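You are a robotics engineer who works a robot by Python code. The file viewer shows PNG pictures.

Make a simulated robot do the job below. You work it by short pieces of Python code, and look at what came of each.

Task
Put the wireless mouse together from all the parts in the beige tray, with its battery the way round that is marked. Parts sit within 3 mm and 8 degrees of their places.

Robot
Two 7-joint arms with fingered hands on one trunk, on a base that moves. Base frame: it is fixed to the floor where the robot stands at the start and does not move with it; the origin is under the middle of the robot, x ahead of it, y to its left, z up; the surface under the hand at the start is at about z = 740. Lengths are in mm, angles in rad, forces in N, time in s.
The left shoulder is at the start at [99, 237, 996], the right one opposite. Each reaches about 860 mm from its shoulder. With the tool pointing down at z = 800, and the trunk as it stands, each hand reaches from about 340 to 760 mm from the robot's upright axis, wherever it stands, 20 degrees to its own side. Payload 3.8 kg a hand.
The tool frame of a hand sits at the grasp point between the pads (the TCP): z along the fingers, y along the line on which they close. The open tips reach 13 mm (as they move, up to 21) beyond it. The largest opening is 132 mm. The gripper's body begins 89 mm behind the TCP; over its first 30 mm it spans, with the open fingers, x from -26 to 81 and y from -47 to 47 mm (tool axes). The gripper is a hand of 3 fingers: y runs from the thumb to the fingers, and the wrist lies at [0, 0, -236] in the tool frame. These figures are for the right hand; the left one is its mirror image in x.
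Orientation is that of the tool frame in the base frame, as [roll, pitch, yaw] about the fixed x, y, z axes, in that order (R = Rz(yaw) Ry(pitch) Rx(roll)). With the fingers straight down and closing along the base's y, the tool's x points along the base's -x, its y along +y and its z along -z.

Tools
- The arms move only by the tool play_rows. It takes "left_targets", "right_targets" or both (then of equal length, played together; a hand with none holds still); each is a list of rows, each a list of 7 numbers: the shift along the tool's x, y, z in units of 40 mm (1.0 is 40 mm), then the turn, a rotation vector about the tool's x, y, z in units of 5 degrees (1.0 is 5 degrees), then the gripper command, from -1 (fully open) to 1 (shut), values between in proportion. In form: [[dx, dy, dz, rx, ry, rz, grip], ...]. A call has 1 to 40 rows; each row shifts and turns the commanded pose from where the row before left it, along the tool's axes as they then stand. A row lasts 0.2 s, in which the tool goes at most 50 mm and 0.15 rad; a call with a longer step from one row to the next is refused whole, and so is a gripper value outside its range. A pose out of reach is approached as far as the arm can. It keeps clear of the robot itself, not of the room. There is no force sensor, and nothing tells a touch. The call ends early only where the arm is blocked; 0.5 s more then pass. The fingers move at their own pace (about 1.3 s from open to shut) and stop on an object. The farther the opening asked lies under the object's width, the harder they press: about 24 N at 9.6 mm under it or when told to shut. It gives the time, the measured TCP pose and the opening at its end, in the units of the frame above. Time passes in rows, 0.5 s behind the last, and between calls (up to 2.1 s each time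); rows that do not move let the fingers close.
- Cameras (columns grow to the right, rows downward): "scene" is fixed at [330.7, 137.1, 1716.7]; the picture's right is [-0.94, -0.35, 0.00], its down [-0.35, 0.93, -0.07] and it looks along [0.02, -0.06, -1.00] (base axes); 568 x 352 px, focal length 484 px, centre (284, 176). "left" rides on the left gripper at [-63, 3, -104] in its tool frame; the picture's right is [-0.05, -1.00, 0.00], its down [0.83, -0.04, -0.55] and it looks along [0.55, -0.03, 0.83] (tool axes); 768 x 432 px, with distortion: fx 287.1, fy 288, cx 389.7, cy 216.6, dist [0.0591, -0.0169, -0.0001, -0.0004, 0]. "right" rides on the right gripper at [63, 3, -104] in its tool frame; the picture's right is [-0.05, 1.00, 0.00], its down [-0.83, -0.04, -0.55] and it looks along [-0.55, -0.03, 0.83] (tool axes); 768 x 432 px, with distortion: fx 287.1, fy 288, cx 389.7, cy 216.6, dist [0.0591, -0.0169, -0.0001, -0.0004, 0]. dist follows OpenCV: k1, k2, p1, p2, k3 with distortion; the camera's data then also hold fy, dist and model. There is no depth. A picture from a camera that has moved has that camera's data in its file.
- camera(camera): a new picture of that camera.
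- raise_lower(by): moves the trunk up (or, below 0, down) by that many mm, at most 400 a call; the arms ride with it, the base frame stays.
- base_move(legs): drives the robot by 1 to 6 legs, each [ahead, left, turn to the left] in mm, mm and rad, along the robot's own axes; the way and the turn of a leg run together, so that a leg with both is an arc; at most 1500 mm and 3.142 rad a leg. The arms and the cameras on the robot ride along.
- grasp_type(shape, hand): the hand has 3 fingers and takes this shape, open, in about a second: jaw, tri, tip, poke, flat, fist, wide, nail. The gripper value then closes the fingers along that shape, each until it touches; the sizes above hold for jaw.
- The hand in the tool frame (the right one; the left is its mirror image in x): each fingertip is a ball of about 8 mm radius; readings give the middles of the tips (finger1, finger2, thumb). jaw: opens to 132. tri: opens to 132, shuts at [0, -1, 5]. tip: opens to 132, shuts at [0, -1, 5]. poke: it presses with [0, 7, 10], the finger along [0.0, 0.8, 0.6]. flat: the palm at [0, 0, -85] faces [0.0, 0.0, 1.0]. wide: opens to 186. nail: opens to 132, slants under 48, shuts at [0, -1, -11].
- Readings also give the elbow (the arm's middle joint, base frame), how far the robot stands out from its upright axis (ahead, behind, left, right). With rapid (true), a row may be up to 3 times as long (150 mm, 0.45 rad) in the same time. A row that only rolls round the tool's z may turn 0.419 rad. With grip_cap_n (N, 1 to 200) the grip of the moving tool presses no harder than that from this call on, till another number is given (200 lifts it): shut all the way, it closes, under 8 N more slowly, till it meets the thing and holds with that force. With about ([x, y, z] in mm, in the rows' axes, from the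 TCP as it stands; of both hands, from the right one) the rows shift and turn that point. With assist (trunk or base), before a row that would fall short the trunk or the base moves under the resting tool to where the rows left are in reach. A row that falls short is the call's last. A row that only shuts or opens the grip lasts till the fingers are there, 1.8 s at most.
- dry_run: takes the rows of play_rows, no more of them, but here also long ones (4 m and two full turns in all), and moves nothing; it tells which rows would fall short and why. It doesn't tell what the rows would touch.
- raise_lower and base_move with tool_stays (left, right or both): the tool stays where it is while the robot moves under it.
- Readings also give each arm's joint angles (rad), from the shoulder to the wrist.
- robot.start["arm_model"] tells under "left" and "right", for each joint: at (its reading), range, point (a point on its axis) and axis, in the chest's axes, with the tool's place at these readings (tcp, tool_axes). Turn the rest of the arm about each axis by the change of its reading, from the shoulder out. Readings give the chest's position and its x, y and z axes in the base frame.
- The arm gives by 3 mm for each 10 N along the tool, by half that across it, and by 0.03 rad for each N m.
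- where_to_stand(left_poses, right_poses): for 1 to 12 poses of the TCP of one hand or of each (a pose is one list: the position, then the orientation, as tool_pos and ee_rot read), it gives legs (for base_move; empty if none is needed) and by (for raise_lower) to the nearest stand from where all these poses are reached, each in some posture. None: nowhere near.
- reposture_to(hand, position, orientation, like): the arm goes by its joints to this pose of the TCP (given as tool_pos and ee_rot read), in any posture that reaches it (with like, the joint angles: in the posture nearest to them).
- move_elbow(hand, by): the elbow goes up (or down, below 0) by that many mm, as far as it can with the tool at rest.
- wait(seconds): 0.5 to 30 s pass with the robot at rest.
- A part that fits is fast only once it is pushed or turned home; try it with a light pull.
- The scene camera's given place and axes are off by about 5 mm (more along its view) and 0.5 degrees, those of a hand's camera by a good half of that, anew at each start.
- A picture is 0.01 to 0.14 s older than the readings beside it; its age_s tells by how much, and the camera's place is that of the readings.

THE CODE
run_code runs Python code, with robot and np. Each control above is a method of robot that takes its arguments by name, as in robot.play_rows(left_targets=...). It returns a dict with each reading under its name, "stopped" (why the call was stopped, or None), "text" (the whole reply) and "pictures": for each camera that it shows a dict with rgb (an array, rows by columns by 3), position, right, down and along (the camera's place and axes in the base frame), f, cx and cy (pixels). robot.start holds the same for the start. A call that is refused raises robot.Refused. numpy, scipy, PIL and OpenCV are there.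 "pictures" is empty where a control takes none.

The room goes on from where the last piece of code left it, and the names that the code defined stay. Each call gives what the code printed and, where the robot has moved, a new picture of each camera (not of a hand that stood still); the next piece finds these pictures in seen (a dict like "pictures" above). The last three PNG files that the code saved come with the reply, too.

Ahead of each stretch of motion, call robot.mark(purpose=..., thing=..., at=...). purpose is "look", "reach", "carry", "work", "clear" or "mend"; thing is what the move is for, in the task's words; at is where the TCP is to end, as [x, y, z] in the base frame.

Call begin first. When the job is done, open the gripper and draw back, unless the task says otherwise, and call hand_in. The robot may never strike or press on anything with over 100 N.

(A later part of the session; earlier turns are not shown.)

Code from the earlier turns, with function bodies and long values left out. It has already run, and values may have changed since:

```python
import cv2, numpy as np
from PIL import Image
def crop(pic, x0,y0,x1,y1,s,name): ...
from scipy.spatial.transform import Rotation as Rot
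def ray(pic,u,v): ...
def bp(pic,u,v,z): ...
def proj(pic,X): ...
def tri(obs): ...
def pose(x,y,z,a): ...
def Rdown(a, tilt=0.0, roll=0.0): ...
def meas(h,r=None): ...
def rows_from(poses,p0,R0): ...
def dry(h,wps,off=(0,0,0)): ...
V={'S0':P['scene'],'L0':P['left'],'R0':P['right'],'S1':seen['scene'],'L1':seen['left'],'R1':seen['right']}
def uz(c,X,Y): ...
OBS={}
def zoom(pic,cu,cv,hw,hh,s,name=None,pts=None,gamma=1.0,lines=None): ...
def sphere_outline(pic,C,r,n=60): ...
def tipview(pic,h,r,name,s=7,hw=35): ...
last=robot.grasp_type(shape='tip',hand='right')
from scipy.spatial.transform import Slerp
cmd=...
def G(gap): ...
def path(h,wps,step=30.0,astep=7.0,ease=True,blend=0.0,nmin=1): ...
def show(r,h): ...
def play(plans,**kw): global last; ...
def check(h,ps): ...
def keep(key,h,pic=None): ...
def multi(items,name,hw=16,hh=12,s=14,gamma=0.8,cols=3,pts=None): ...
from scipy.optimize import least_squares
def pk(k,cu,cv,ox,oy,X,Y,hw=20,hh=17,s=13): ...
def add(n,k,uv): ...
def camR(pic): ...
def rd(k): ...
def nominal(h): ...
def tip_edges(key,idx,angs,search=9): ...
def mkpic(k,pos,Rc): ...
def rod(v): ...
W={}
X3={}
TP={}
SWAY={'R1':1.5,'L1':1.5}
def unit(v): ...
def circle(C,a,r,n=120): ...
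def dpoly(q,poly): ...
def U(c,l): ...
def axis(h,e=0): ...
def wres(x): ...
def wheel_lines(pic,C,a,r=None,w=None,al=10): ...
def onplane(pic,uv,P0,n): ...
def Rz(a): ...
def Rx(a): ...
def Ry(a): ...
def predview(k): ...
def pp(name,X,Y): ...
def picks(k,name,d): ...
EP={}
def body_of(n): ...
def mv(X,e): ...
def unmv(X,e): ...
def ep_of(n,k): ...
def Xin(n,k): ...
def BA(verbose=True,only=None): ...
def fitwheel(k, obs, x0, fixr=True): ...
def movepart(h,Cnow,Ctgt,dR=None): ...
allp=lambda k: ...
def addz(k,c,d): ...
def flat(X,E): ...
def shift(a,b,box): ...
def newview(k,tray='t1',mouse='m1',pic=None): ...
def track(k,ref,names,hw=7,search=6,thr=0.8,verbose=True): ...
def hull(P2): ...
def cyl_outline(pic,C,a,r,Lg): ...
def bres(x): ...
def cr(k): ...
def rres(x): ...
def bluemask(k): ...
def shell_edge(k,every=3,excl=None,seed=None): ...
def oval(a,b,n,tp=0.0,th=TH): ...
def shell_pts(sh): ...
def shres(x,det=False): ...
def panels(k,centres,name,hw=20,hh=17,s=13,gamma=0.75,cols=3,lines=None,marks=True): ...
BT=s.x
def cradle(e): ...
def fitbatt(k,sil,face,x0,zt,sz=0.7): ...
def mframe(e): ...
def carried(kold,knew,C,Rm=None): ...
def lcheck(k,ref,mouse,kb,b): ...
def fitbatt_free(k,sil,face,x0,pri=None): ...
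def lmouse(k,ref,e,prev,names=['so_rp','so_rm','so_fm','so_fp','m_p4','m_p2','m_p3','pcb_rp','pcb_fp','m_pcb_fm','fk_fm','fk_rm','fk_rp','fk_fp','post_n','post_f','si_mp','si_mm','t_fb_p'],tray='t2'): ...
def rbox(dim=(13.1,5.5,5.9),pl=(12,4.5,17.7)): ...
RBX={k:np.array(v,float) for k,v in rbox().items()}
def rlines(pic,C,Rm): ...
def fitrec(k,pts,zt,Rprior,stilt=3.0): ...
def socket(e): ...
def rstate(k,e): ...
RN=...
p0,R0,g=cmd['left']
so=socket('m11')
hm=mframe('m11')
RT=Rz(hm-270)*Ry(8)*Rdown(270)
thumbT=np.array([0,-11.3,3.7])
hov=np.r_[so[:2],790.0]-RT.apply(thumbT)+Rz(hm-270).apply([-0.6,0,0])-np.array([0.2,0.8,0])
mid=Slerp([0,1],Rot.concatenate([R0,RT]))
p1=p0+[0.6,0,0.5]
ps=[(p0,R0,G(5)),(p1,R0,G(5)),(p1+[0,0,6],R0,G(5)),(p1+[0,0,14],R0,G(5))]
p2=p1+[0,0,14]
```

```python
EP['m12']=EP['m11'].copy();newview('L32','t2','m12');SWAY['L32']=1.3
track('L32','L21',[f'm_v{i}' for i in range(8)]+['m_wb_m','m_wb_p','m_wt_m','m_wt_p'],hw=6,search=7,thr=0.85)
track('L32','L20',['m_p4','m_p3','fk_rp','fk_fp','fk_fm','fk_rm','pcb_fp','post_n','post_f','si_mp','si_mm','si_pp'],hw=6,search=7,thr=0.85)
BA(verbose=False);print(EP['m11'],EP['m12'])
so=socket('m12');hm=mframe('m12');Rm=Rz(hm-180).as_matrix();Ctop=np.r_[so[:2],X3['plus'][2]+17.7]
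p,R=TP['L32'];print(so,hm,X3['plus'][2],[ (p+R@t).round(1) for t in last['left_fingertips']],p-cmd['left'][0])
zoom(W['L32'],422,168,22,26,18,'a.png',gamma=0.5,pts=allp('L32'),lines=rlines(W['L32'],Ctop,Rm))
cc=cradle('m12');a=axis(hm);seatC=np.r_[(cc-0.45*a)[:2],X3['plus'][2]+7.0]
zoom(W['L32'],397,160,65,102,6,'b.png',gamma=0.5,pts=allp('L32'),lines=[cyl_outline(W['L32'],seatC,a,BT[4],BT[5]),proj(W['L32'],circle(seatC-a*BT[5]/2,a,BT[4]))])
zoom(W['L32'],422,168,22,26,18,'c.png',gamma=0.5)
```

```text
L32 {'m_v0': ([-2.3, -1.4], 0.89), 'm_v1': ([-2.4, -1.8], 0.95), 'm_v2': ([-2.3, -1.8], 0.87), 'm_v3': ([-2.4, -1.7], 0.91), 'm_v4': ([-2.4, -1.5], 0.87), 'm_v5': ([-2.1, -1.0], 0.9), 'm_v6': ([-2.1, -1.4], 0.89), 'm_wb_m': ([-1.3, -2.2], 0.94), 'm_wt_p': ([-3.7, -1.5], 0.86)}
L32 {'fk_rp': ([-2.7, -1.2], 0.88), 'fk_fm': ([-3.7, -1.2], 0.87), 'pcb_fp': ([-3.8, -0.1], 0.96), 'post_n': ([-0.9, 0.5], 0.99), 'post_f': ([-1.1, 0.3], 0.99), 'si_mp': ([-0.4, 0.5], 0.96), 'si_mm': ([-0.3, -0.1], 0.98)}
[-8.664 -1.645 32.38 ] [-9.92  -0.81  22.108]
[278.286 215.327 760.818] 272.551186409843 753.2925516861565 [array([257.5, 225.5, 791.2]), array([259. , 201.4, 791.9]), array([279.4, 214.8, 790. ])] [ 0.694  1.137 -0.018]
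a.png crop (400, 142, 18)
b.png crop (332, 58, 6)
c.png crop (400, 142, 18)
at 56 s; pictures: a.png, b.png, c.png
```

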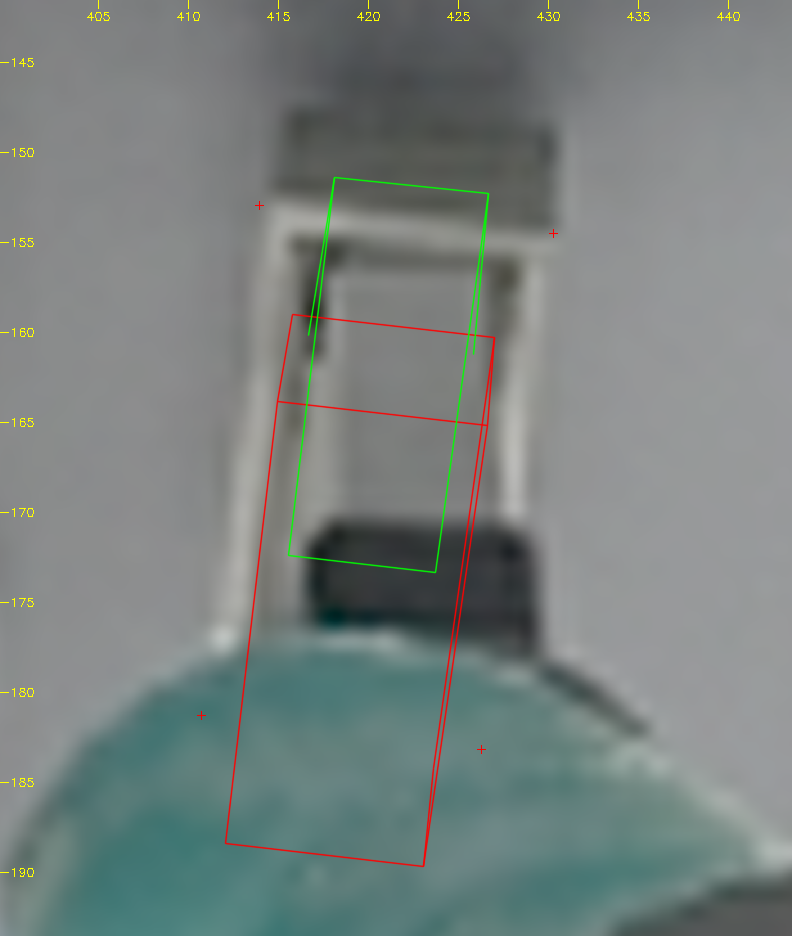

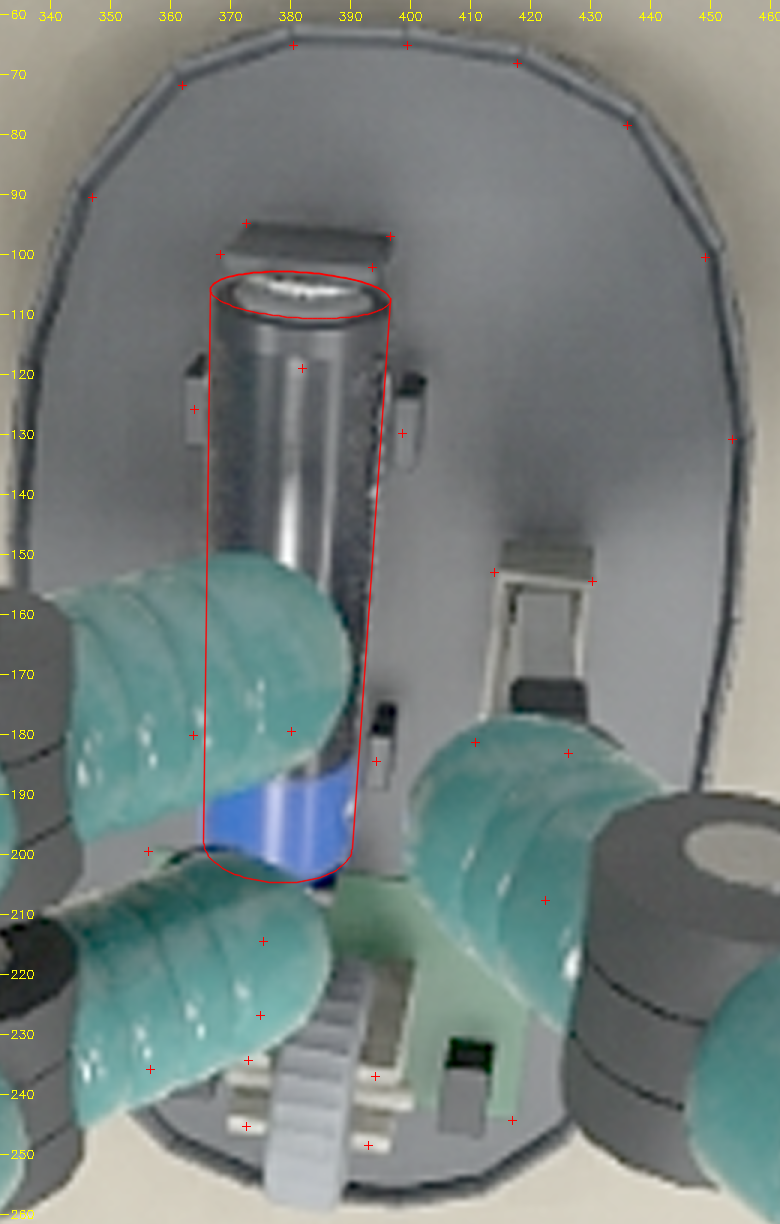

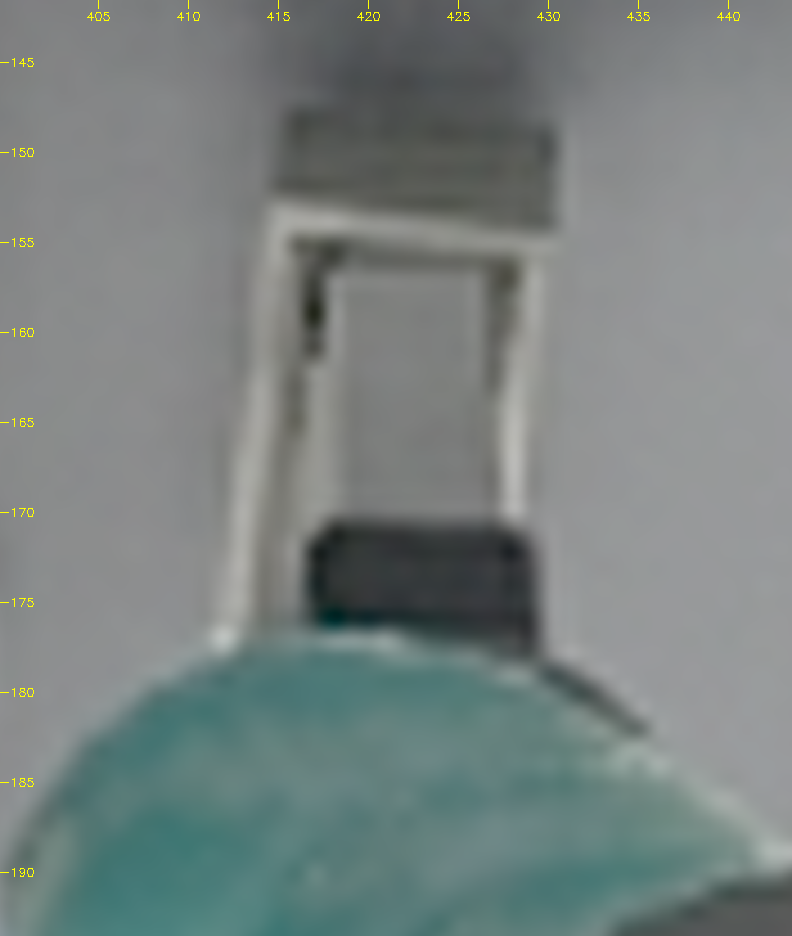

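```python
c32=(400,142,18)
addz('L32',c32,dict(so_rm=(268,198),so_rp=(558,233)))
BA(verbose=False)
so=socket('m12');hm=mframe('m12');Mi=Rz(-(hm-270));Mo=Mi.inv()
def fitrec_w(k,pts,x0,pri,e_):
    so=socket(e_);hm=mframe(e_);Mo=Rz(hm-270)
    def pose(x): return so+Mo.apply(x[:3]),Mo.as_matrix()@rod(np.radians(x[3:]))@Rz(90).as_matrix()
    def f(x):
        C,Rm=pose(x);return np.r_[np.concatenate([(proj(W[k],C+Rm@RBX[n])[0]-q)/0.4 for n,q in pts.items()]),pri(lambda v:Mo.inv().apply(C+Rm@np.array(v,float)-so))]
    s=least_squares(f,x0);C,Rm=pose(s.x);loc=lambda v:Mo.inv().apply(C+Rm@np.array(v,float)-so).round(1)
    print(k,'top',s.x[:3].round(1),'lean',s.x[3:].round(1),'sd',np.sqrt(np.diag(np.linalg.inv(s.jac.T@s.jac))).round(1),'res',s.fun.round(1))
    print('  rear foot',loc([6,0,-17.7]),'front foot',loc([-6,0,-17.7]),'front top',loc([-6.55,0,0]),'rear top',loc([6.55,0,0]));return C,Rm
pts={n:np.array(uz(c32,*q)) for n,q in dict(fpp=(333,268),fpm=(487,274),bpp=(315,521),bpm=(532,528)).items()}
C32,Rm32=fitrec_w('L32',pts,[1,-4,15,14,5,0],lambda L:[(L([6,0,-17.7])[2]+0.7)/0.4],'m12')
zoom(W['L32'],422,175,22,30,16,'a.png',gamma=0.5,lines=rlines(W['L32'],C32,Rm32))
print('wheel',Mi.apply(np.mean([Xin(n,'L32') for n in ['fk_fm','fk_rm','fk_fp','fk_rp']],0)-so),'cradle',Mi.apply(cradle('m12')-so))
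```

```text
L32 top [ 2.1 -3.9 15. ] lean [13.9  5.7  1.7] sd [0.3 0.3 0.5 1.1 1.  2.7] res [-0.5  0.1  0.5 -0.   0.6 -0.  -0.6  0.   0. ]
  rear foot [ 0.2  6.1 -0.7] front foot [ 0.4 -5.5 -3.6] front top [  2.2 -10.3  13.4] rear top [ 2.   2.4 16.5]
a.png crop (400, 145, 16)
wheel [-15.583 -41.751  11.318] cradle [-21.436   3.116  -1.828]
at 56 s; pictures: a.png
```

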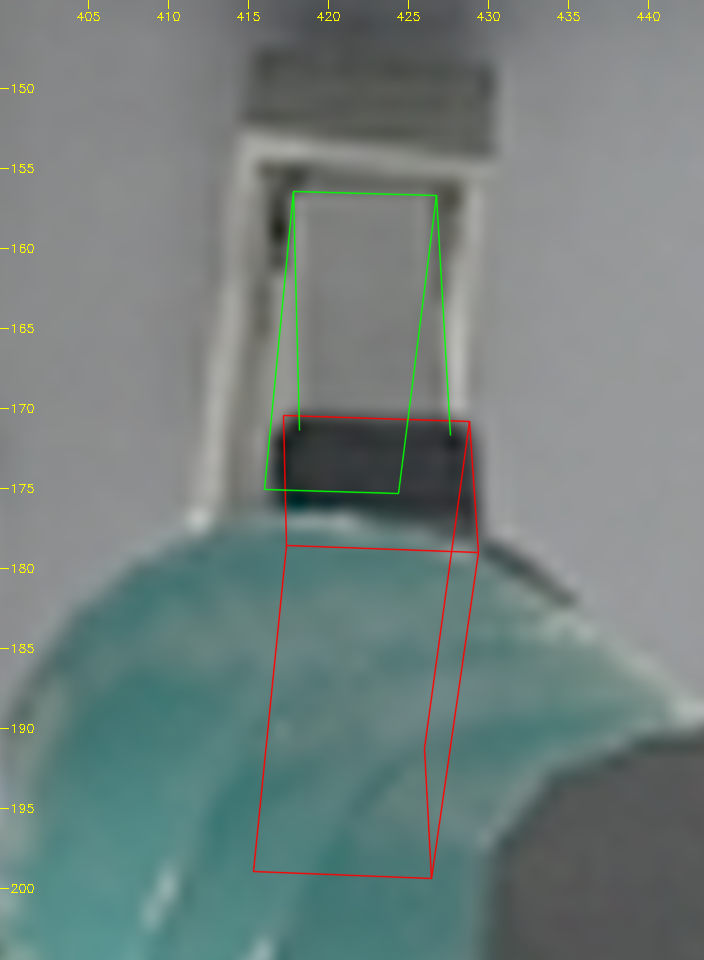

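```python
robot.mark(purpose='mend',thing='USB receiver',at=[261,200,780])
RT=cmd['left'][1];armerr=np.array([0.4,0.8,-0.5])
def thumb_at(m,gap,e_='m12'):
    so=socket(e_);Mo=Rz(mframe(e_)-270)
    return so+Mo.apply(m)-RT.apply([0,-(8.6+gap/2),3.7])-armerr
p0=cmd['left'][0]
ps=[(thumb_at([1.8,-10,28.5],15),RT,G(15)),(thumb_at([2.4,-20,26],24),RT,G(24)),(thumb_at([2.4,-22,19],24),RT,G(24)),(thumb_at([2.4,-21.5,13.5],24),RT,G(24)),(thumb_at([2.4,-19.5,12.7],24),RT,G(24))]
print(check('left',ps))
r=play({'left':ps})
```

```text
every row is in reach
left fingertips at the last pose, as now bent (base frame): [[251.0, 206.0, 777.0], [253.0, 182.0, 777.0], [273.0, 195.0, 775.0]]
left t 57.3 stopped None pos [263.7 194.  778.6] cmd [261.36 194.06 780.54] d [ 2.3 -0.1 -1.9] rot err(deg, base) [-0.23  0.04 -0.17]
  gap 23.5 tips [[-11.9, 20.4, 5.3], [12.1, 20.0, 6.3], [0.2, -20.8, 3.6]] q [1.831, 1.0, -1.084, 2.26, -1.44, 1.658, 1.73]
at 57 s; pictures: scene, left
```

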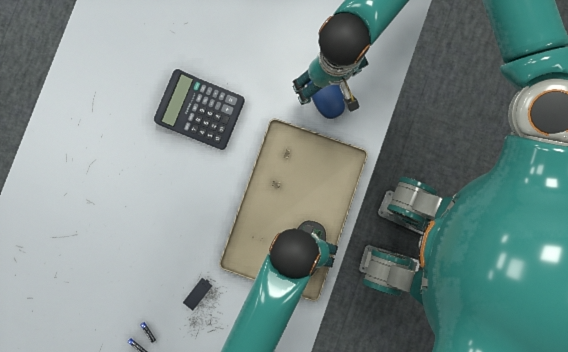

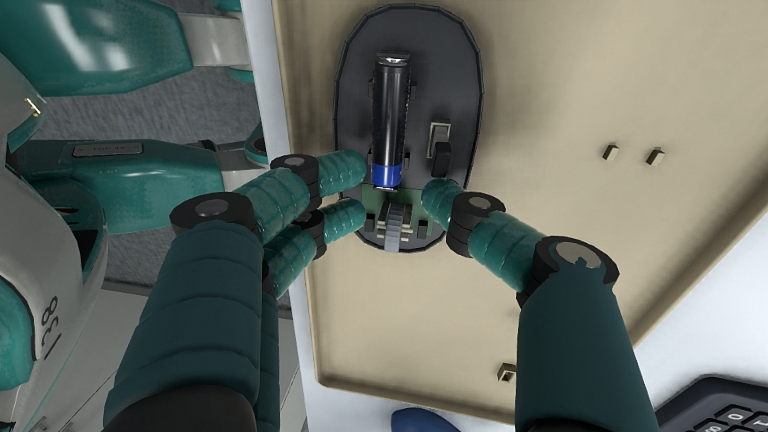

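```python
LN=[f'm_v{i}' for i in range(8)]+['m_wb_m','m_wb_p','so_rm','so_rp','m_p4','m_p3','fk_rp','fk_fp','fk_fm','fk_rm','pcb_fp','post_n','post_f','si_mp','si_mm','si_pp']
def lview(k,ref,e_,prev,names=LN,search=7):
    EP[e_]=EP[prev].copy();newview(k,'t2',e_);SWAY[k]=1.3
    track(k,ref,names,hw=6,search=search,thr=0.86,verbose=False)
    print(k,[n for n in OBS if k in OBS[n]])
    BA(verbose=False);so=socket(e_);Mi=Rz(-(mframe(e_)-270));p,R=TP[k]
    print(EP[prev].round(1),EP[e_].round(1),'tips',[Mi.apply(p+R@t-so).round(1) for t in last['left_fingertips']],'arm err',(p-cmd['left'][0]).round(1))
    return so
so=lview('L33','L32','m13','m12')
c=proj(W['L33'],so+[0,-3,7])[0]
Image.fromarray(np.hstack([zoom(W['L33'],*c,22,32,16,gamma=0.5,lines=l) for l in (None,rlines(W['L33'],C32,Rm32))])).save('a.png');print(np.round(c-[22,32]))
```

```text
L33 ['pcb_fp', 'fk_rp', 'fk_fm', 'si_mm', 'si_mp', 'post_n', 'post_f', 'm_v0', 'm_v1', 'm_v6']
[-9.8 -0.8 21.6] [-9.7 -0.2 28. ] tips [array([-36.7,  -8.8,  16. ]), array([-36.4, -32.8,  15.1]), array([  4.4, -20.8,  12. ])] arm err [ 2.4  0.6 -1.2]
[414. 122.]
at 57 s; pictures: a.png
```

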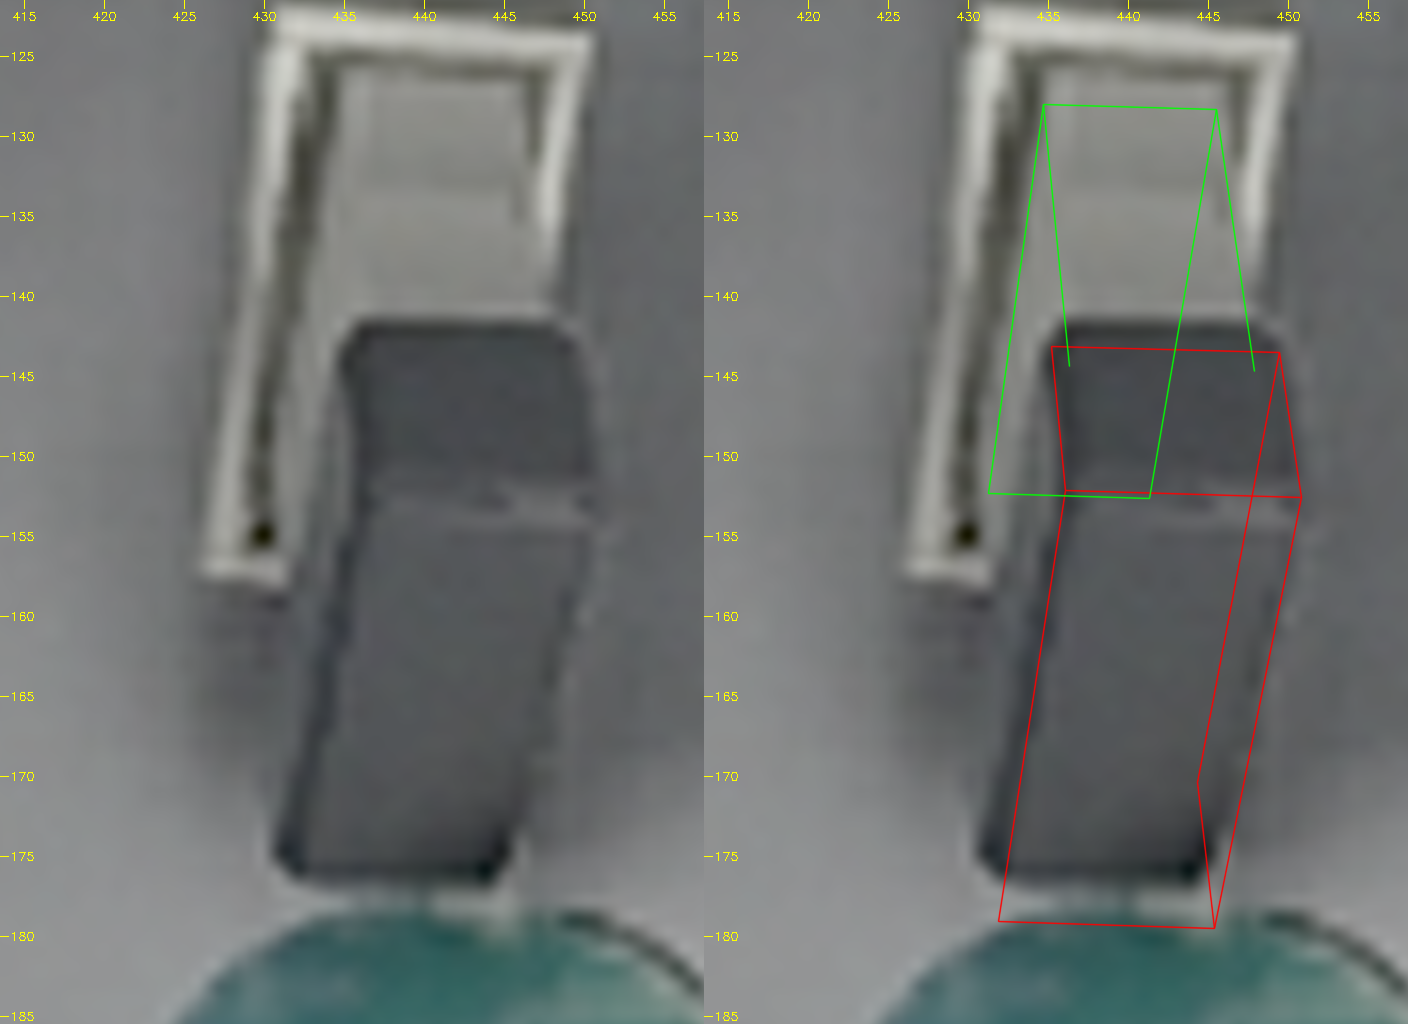

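```python
import inspect
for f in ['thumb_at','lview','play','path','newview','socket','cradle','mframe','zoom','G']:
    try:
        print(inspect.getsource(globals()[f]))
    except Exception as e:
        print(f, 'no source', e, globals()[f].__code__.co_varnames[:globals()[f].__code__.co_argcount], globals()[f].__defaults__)
print(cmd['left'], cmd['right'])
print(armerr)
print({k:v for k,v in last.items() if k not in ('pictures','text')})
```

```text
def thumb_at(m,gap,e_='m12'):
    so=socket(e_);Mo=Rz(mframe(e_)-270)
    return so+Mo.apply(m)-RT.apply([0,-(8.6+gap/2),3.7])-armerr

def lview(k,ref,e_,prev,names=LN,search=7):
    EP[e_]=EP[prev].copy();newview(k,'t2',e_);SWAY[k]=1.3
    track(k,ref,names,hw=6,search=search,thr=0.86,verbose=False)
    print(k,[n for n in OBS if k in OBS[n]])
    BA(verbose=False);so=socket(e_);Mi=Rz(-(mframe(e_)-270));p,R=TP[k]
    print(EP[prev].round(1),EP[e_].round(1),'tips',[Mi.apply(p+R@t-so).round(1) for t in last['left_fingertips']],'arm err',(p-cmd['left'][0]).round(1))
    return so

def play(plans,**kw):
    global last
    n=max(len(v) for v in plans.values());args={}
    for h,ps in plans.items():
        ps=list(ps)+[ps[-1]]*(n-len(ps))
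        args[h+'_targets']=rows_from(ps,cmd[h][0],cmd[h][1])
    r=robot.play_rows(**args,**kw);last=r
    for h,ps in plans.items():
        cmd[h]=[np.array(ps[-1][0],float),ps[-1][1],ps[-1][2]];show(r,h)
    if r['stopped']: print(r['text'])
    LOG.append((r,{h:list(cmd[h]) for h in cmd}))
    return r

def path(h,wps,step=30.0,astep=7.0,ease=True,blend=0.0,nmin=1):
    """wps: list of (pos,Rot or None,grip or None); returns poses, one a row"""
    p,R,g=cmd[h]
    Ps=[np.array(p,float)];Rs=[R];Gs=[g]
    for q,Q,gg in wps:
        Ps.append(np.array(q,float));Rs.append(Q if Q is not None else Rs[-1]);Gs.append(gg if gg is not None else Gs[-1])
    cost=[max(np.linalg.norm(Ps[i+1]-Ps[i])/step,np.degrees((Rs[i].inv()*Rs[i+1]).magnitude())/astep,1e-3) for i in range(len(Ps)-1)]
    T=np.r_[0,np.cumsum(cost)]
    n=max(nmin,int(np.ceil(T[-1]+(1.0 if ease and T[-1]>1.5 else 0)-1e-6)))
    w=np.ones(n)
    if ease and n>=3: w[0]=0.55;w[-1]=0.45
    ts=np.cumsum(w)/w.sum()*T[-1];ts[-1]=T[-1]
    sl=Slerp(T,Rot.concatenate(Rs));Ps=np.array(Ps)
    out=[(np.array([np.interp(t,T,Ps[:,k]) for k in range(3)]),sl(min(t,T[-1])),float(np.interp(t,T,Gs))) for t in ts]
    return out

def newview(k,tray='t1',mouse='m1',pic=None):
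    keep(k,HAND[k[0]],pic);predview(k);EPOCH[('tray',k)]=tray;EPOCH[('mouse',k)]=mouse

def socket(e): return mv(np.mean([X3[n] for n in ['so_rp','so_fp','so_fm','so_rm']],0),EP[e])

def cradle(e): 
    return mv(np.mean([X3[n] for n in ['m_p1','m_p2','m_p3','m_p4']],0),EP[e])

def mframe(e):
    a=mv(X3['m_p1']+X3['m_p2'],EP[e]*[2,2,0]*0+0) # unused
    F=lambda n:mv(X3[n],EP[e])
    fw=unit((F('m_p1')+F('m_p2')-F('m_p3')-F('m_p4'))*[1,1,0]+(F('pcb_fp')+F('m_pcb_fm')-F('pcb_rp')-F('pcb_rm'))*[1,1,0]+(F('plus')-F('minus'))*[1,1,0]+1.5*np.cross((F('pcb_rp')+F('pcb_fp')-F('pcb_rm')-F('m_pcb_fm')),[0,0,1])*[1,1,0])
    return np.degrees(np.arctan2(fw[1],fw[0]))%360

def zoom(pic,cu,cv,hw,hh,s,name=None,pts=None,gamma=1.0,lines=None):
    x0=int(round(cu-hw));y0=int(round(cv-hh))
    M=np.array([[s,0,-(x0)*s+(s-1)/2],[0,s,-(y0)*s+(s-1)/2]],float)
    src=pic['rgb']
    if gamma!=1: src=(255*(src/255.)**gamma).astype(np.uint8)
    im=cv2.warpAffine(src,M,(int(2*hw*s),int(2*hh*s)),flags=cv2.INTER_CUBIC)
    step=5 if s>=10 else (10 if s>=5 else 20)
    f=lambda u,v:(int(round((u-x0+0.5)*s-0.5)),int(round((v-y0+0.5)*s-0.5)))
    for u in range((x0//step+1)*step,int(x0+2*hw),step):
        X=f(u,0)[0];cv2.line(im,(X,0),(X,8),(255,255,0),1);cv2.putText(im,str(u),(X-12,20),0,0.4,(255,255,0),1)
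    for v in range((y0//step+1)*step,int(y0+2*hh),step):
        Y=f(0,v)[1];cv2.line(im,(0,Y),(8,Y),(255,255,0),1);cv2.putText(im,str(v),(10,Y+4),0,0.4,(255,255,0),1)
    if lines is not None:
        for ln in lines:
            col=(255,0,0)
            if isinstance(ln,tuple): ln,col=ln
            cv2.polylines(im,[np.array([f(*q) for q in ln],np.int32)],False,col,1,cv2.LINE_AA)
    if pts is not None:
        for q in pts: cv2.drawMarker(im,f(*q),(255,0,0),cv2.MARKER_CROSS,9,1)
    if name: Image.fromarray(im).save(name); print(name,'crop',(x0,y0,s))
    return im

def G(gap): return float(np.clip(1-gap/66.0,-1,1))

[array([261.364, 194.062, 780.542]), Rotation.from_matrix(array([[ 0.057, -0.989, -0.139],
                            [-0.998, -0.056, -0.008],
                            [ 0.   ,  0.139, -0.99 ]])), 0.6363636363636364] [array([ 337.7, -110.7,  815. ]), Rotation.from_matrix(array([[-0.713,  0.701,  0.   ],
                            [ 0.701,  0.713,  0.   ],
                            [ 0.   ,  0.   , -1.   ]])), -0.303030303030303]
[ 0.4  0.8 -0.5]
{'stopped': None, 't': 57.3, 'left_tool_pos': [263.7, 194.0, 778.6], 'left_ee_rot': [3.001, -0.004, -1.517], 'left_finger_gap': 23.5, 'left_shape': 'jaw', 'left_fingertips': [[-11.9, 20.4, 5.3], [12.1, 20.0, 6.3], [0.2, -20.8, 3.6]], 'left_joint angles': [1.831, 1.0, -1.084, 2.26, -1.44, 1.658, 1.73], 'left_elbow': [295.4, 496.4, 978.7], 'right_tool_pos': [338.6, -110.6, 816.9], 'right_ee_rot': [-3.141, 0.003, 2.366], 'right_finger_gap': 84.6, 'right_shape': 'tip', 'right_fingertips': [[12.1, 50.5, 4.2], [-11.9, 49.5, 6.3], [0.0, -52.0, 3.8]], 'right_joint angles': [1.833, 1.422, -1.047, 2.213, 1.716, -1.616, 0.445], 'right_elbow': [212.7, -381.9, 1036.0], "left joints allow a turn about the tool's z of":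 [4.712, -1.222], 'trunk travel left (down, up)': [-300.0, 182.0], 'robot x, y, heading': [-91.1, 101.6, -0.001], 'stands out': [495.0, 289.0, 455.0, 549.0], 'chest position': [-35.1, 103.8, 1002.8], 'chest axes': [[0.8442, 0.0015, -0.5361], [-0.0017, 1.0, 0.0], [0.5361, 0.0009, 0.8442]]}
at 57 s; pictures: none, as the robot has not moved
```

```python
r=robot.camera(camera='left');pl=r['pictures']['left']
Image.fromarray(pl['rgb']).resize((1536,864),Image.LANCZOS).save('a.png')
so=socket('m13');u=proj(W['L33'],so) if 'L33' in W else None
print(u)
zoom(pl,u[0],u[1],70,50,8,'b.png',gamma=0.7)
r=robot.camera(camera='scene');ps=r['pictures']['scene']
Image.fromarray(ps['rgb']).resize((1136,704),Image.LANCZOS).save('c.png')
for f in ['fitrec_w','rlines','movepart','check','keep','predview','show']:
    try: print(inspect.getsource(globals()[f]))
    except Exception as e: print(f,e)
print(RBX)
```

```text
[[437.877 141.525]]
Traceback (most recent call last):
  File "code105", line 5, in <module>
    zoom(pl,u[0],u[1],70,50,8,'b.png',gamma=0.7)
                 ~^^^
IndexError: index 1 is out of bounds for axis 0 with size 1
at 57 s; pictures: a.png
```

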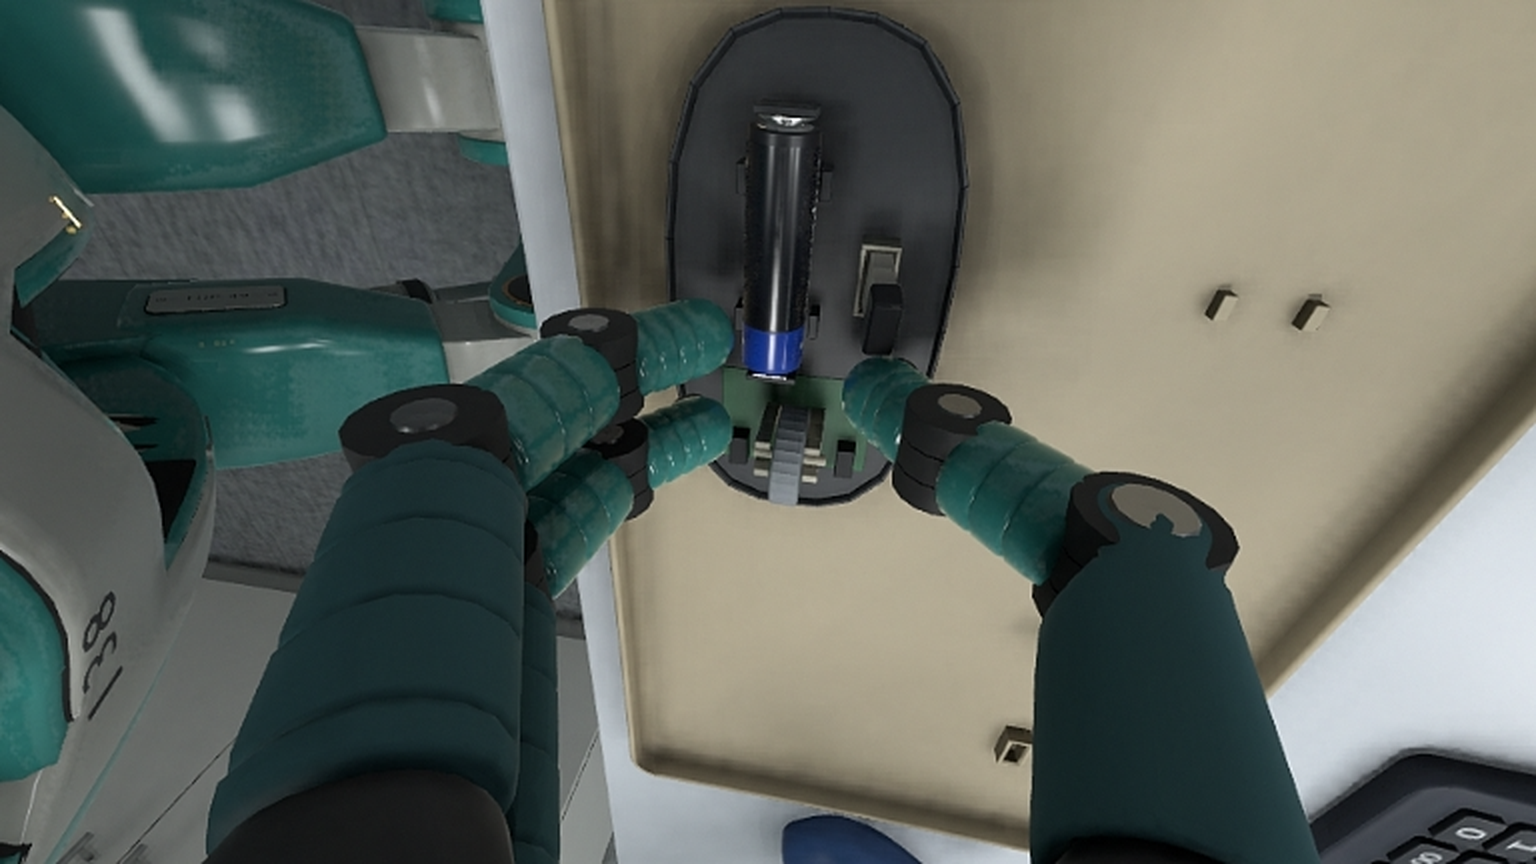

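```python
u=u[0]
zoom(pl,u[0],u[1]+10,50,45,10,'b.png',gamma=0.6)
r=robot.camera(camera='scene');ps=r['pictures']['scene']
Image.fromarray(ps['rgb']).resize((1136,704),Image.LANCZOS).save('c.png')
print(RBX)
```

```text
b.png crop (388, 107, 10)
{'pp': array([6.55, 2.75, 0.  ]), 'pm': array([ 6.55, -2.75,  0.  ]), 'mm': array([-6.55, -2.75,  0.  ]), 'mp': array([-6.55,  2.75,  0.  ]), 'bpp': array([ 6.55,  2.75, -5.9 ]), 'bpm': array([ 6.55, -2.75, -5.9 ]), 'bmm': array([-6.55, -2.75, -5.9 ]), 'bmp': array([-6.55,  2.75, -5.9 ]), 'qpp': array([ 6.  ,  2.25, -5.9 ]), 'qpm': array([ 6.  , -2.25, -5.9 ]), 'fpp': array([  6.  ,   2.25, -17.7 ]), 'fpm': array([  6.  ,  -2.25, -17.7 ]), 'fmm': array([ -6.  ,  -2.25, -17.7 ]), 'fmp': array([ -6.  ,   2.25, -17.7 ])}
at 57 s; pictures: b.png, c.png
```

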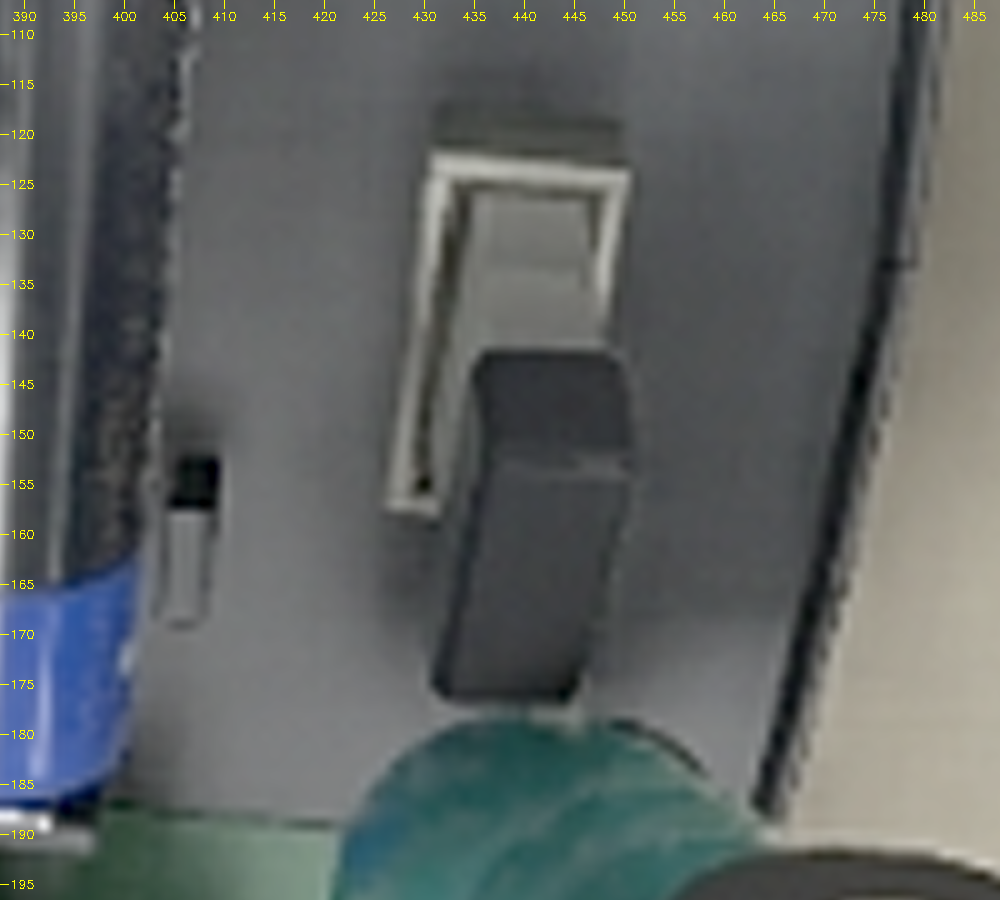

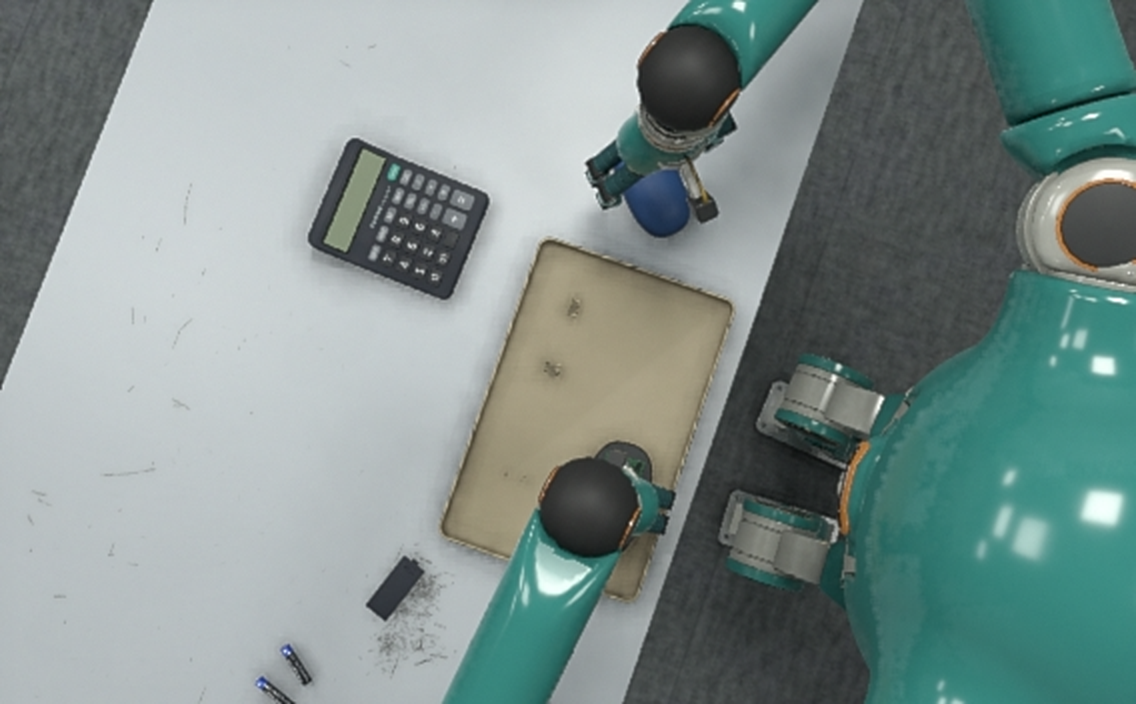

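```python
so=socket('m13');Mo=Rz(mframe('m13')-270)
print('cmd thumb (mouse frame, w/o err)',Mo.inv().apply(cmd['left'][0]+RT.apply([0,-(8.6+12),3.7])-so).round(1))
armerr=np.array([1.6,0.6,-0.8])
p1=thumb_at([2.2,-19.0,12.0],24,'m13');p2=thumb_at([1.6,-15.2,12.0],24,'m13')
print(p1-cmd['left'][0],p2-cmd['left'][0])
robot.mark(purpose='mend',thing='receiver',at=p2.round(1).tolist())
ps=path('left',[(p1,RT,None),(p2,RT,None)],step=1.5,ease=False)
print(len(ps))
r=play({'left':ps})
so=lview('L34','L33','m14','m13')
u=proj(W['L34'],so)[0]
zoom(V['L34'],u[0],u[1]+10,50,45,10,'b.png',gamma=0.6)
```

```text
cmd thumb (mouse frame, w/o err) [  1.7 -21.   13.2]
[-1.207  1.398 -0.365] [-1.997  5.163 -0.365]
4
left t 58.5 stopped None pos [260.5 201.3 780.6] cmd [259.37 199.23 780.18] d [1.1 2.1 0.4] rot err(deg, base) [-0.23  0.04 -0.17]
  gap 23.5 tips [[-11.9, 20.4, 5.3], [12.1, 20.0, 6.3], [0.2, -20.8, 3.6]] q [1.822, 1.021, -1.079, 2.279, -1.436, 1.656, 1.728]
L34 ['si_mm', 'si_mp']
[-9.7 -0.2 28. ] [-0. -0.  0.] tips [array([-48.6,  -4.5,  18.8]), array([-47.6, -28.5,  17.9]), array([ -7.2, -15.3,  14.8])] arm err [2.  0.3 2. ]
b.png crop (413, 120, 10)
at 59 s; pictures: scene, left, b.png
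```

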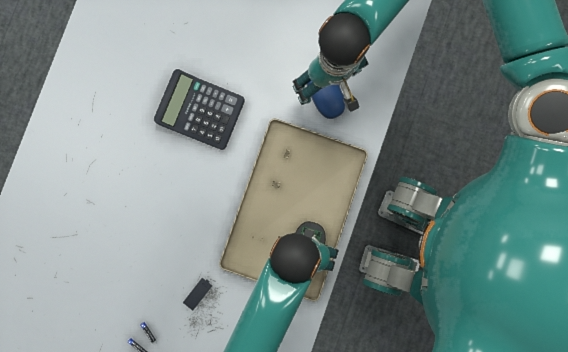

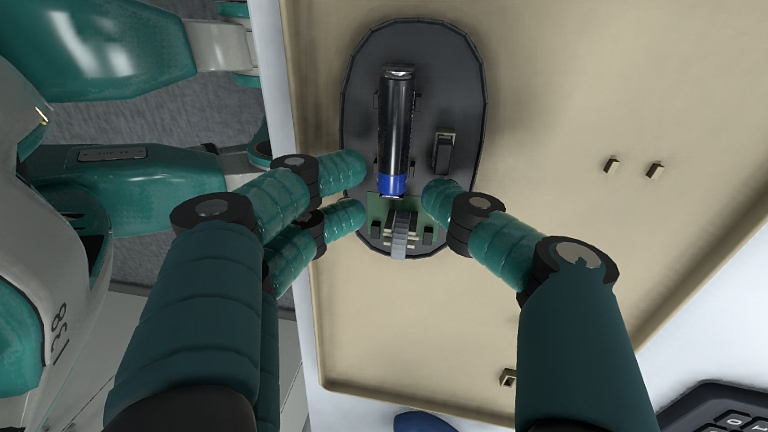

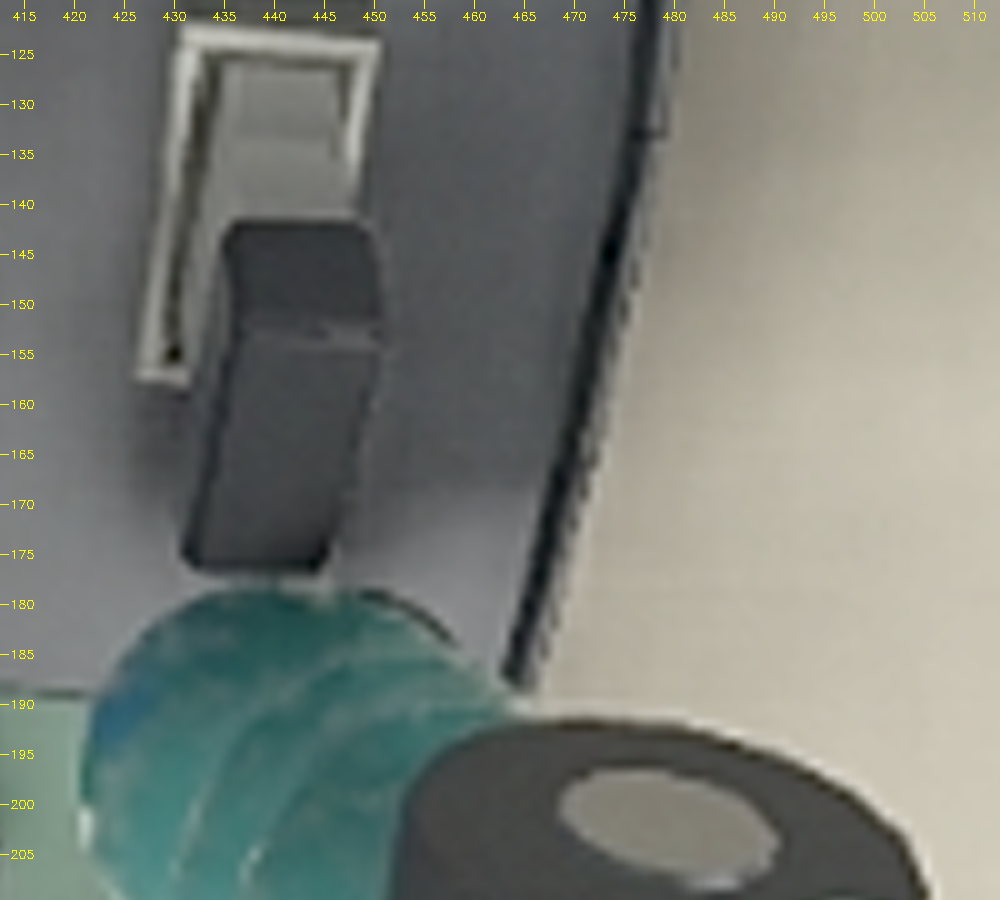

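```python
for n in list(OBS):
    OBS[n].pop('L34',None)
print({k:v.round(1) for k,v in EP.items() if k in('m12','m13','m14')})
so=lview('L34','L33','m14','m13')
u=proj(W['L34'],so)[0]
zoom(V['L34'],u[0],u[1]+10,40,40,12,'b.png',gamma=0.6)
```

```text
{'m12': array([-9.8, -0.8, 21.6]), 'm13': array([-9.7, -0.2, 28. ]), 'm14': array([-0., -0.,  0.])}
L34 ['pcb_fp', 'fk_rp', 'fk_fm', 'si_mm', 'si_mp', 'post_n', 'post_f', 'm_v0']
[-9.6 -0.2 27.7] [-9.8  1.7 42.6] tips [array([-39.5,  -4.4,  16.1]), array([-39.5, -28.4,  15.1]), array([  1.4, -17. ,  12. ])] arm err [ 1.1  1.3 -0.8]
b.png crop (403, 121, 12)
at 59 s; pictures: b.png
```

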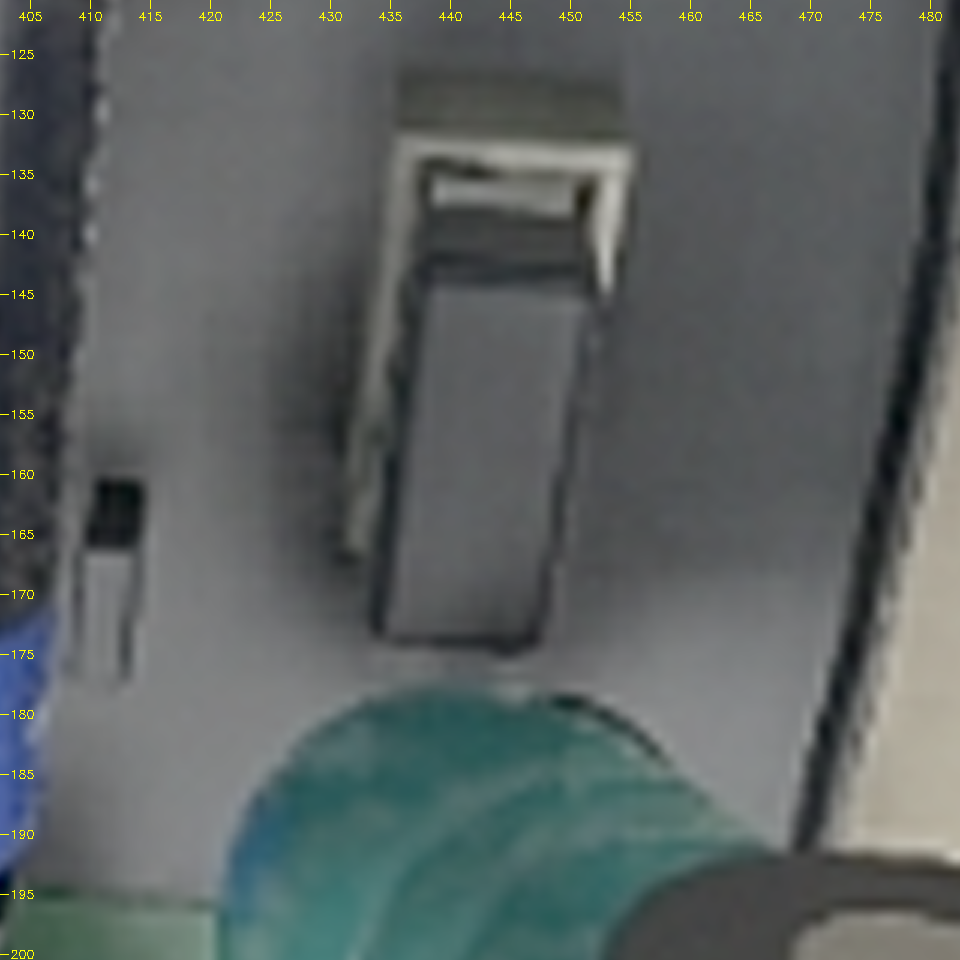

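```python
print(LN)
track('L34','L33',[n for n in LN if 'L34' not in OBS[n]],hw=6,search=5,thr=0.85)
track('L34','L32',[n for n in LN if 'L34' not in OBS[n]],hw=6,search=5,thr=0.85)
c=(403,121,12)
addz('L34',c,{'so_rm':(397,134),'so_rp':(633,148)})
BA(verbose=False)
so=socket('m14');hm=mframe('m14');print(EP['m14'].round(1),so.round(1),hm)
print([ (n,(proj(W['L34'],Xin(n,'L34'))[0]-OBS[n]['L34']).round(1)) for n in OBS if 'L34' in OBS[n]])
Mo=Rz(hm-270)
for h in (10,):
    C=so+Mo.apply([0,0,h]);Rm=Mo.as_matrix()@Rz(90).as_matrix()
    zoom(V['L34'],443,153,30,30,16,'b.png',gamma=0.6,lines=rlines(W['L34'],C,Rm)[:3])
zoom(V['L34'],443,153,30,30,16,'a.png',gamma=0.6)
```

```text
['m_v0', 'm_v1', 'm_v2', 'm_v3', 'm_v4', 'm_v5', 'm_v6', 'm_v7', 'm_wb_m', 'm_wb_p', 'so_rm', 'so_rp', 'm_p4', 'm_p3', 'fk_rp', 'fk_fp', 'fk_fm', 'fk_rm', 'pcb_fp', 'post_n', 'post_f', 'si_mp', 'si_mm', 'si_pp']
L34 {'m_v1': ([-0.3, -0.3], 0.96), 'm_v6': ([-0.2, -1.0], 0.97)}
L34 {}
[-9.8  1.8 44.2] [278.  218.3 760.9] 273.8027907868322
[('pcb_fp', array([ 0.1, -0.4])), ('so_rp', array([ 0., -0.])), ('so_rm', array([ 0. , -0.2])), ('fk_rp', array([ 0., -0.])), ('fk_fm', array([ 0. , -0.2])), ('si_mm', array([-0.1,  0.4])), ('si_mp', array([ 0. , -0.1])), ('post_n', array([0. , 0.1])), ('post_f', array([-0. , -0.1])), ('m_v0', array([-0.1,  0. ])), ('m_v1', array([-0., -0.])), ('m_v6', array([0. , 0.5]))]
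b.png crop (413, 123, 16)
a.png crop (413, 123, 16)
at 59 s; pictures: b.png, a.png
```

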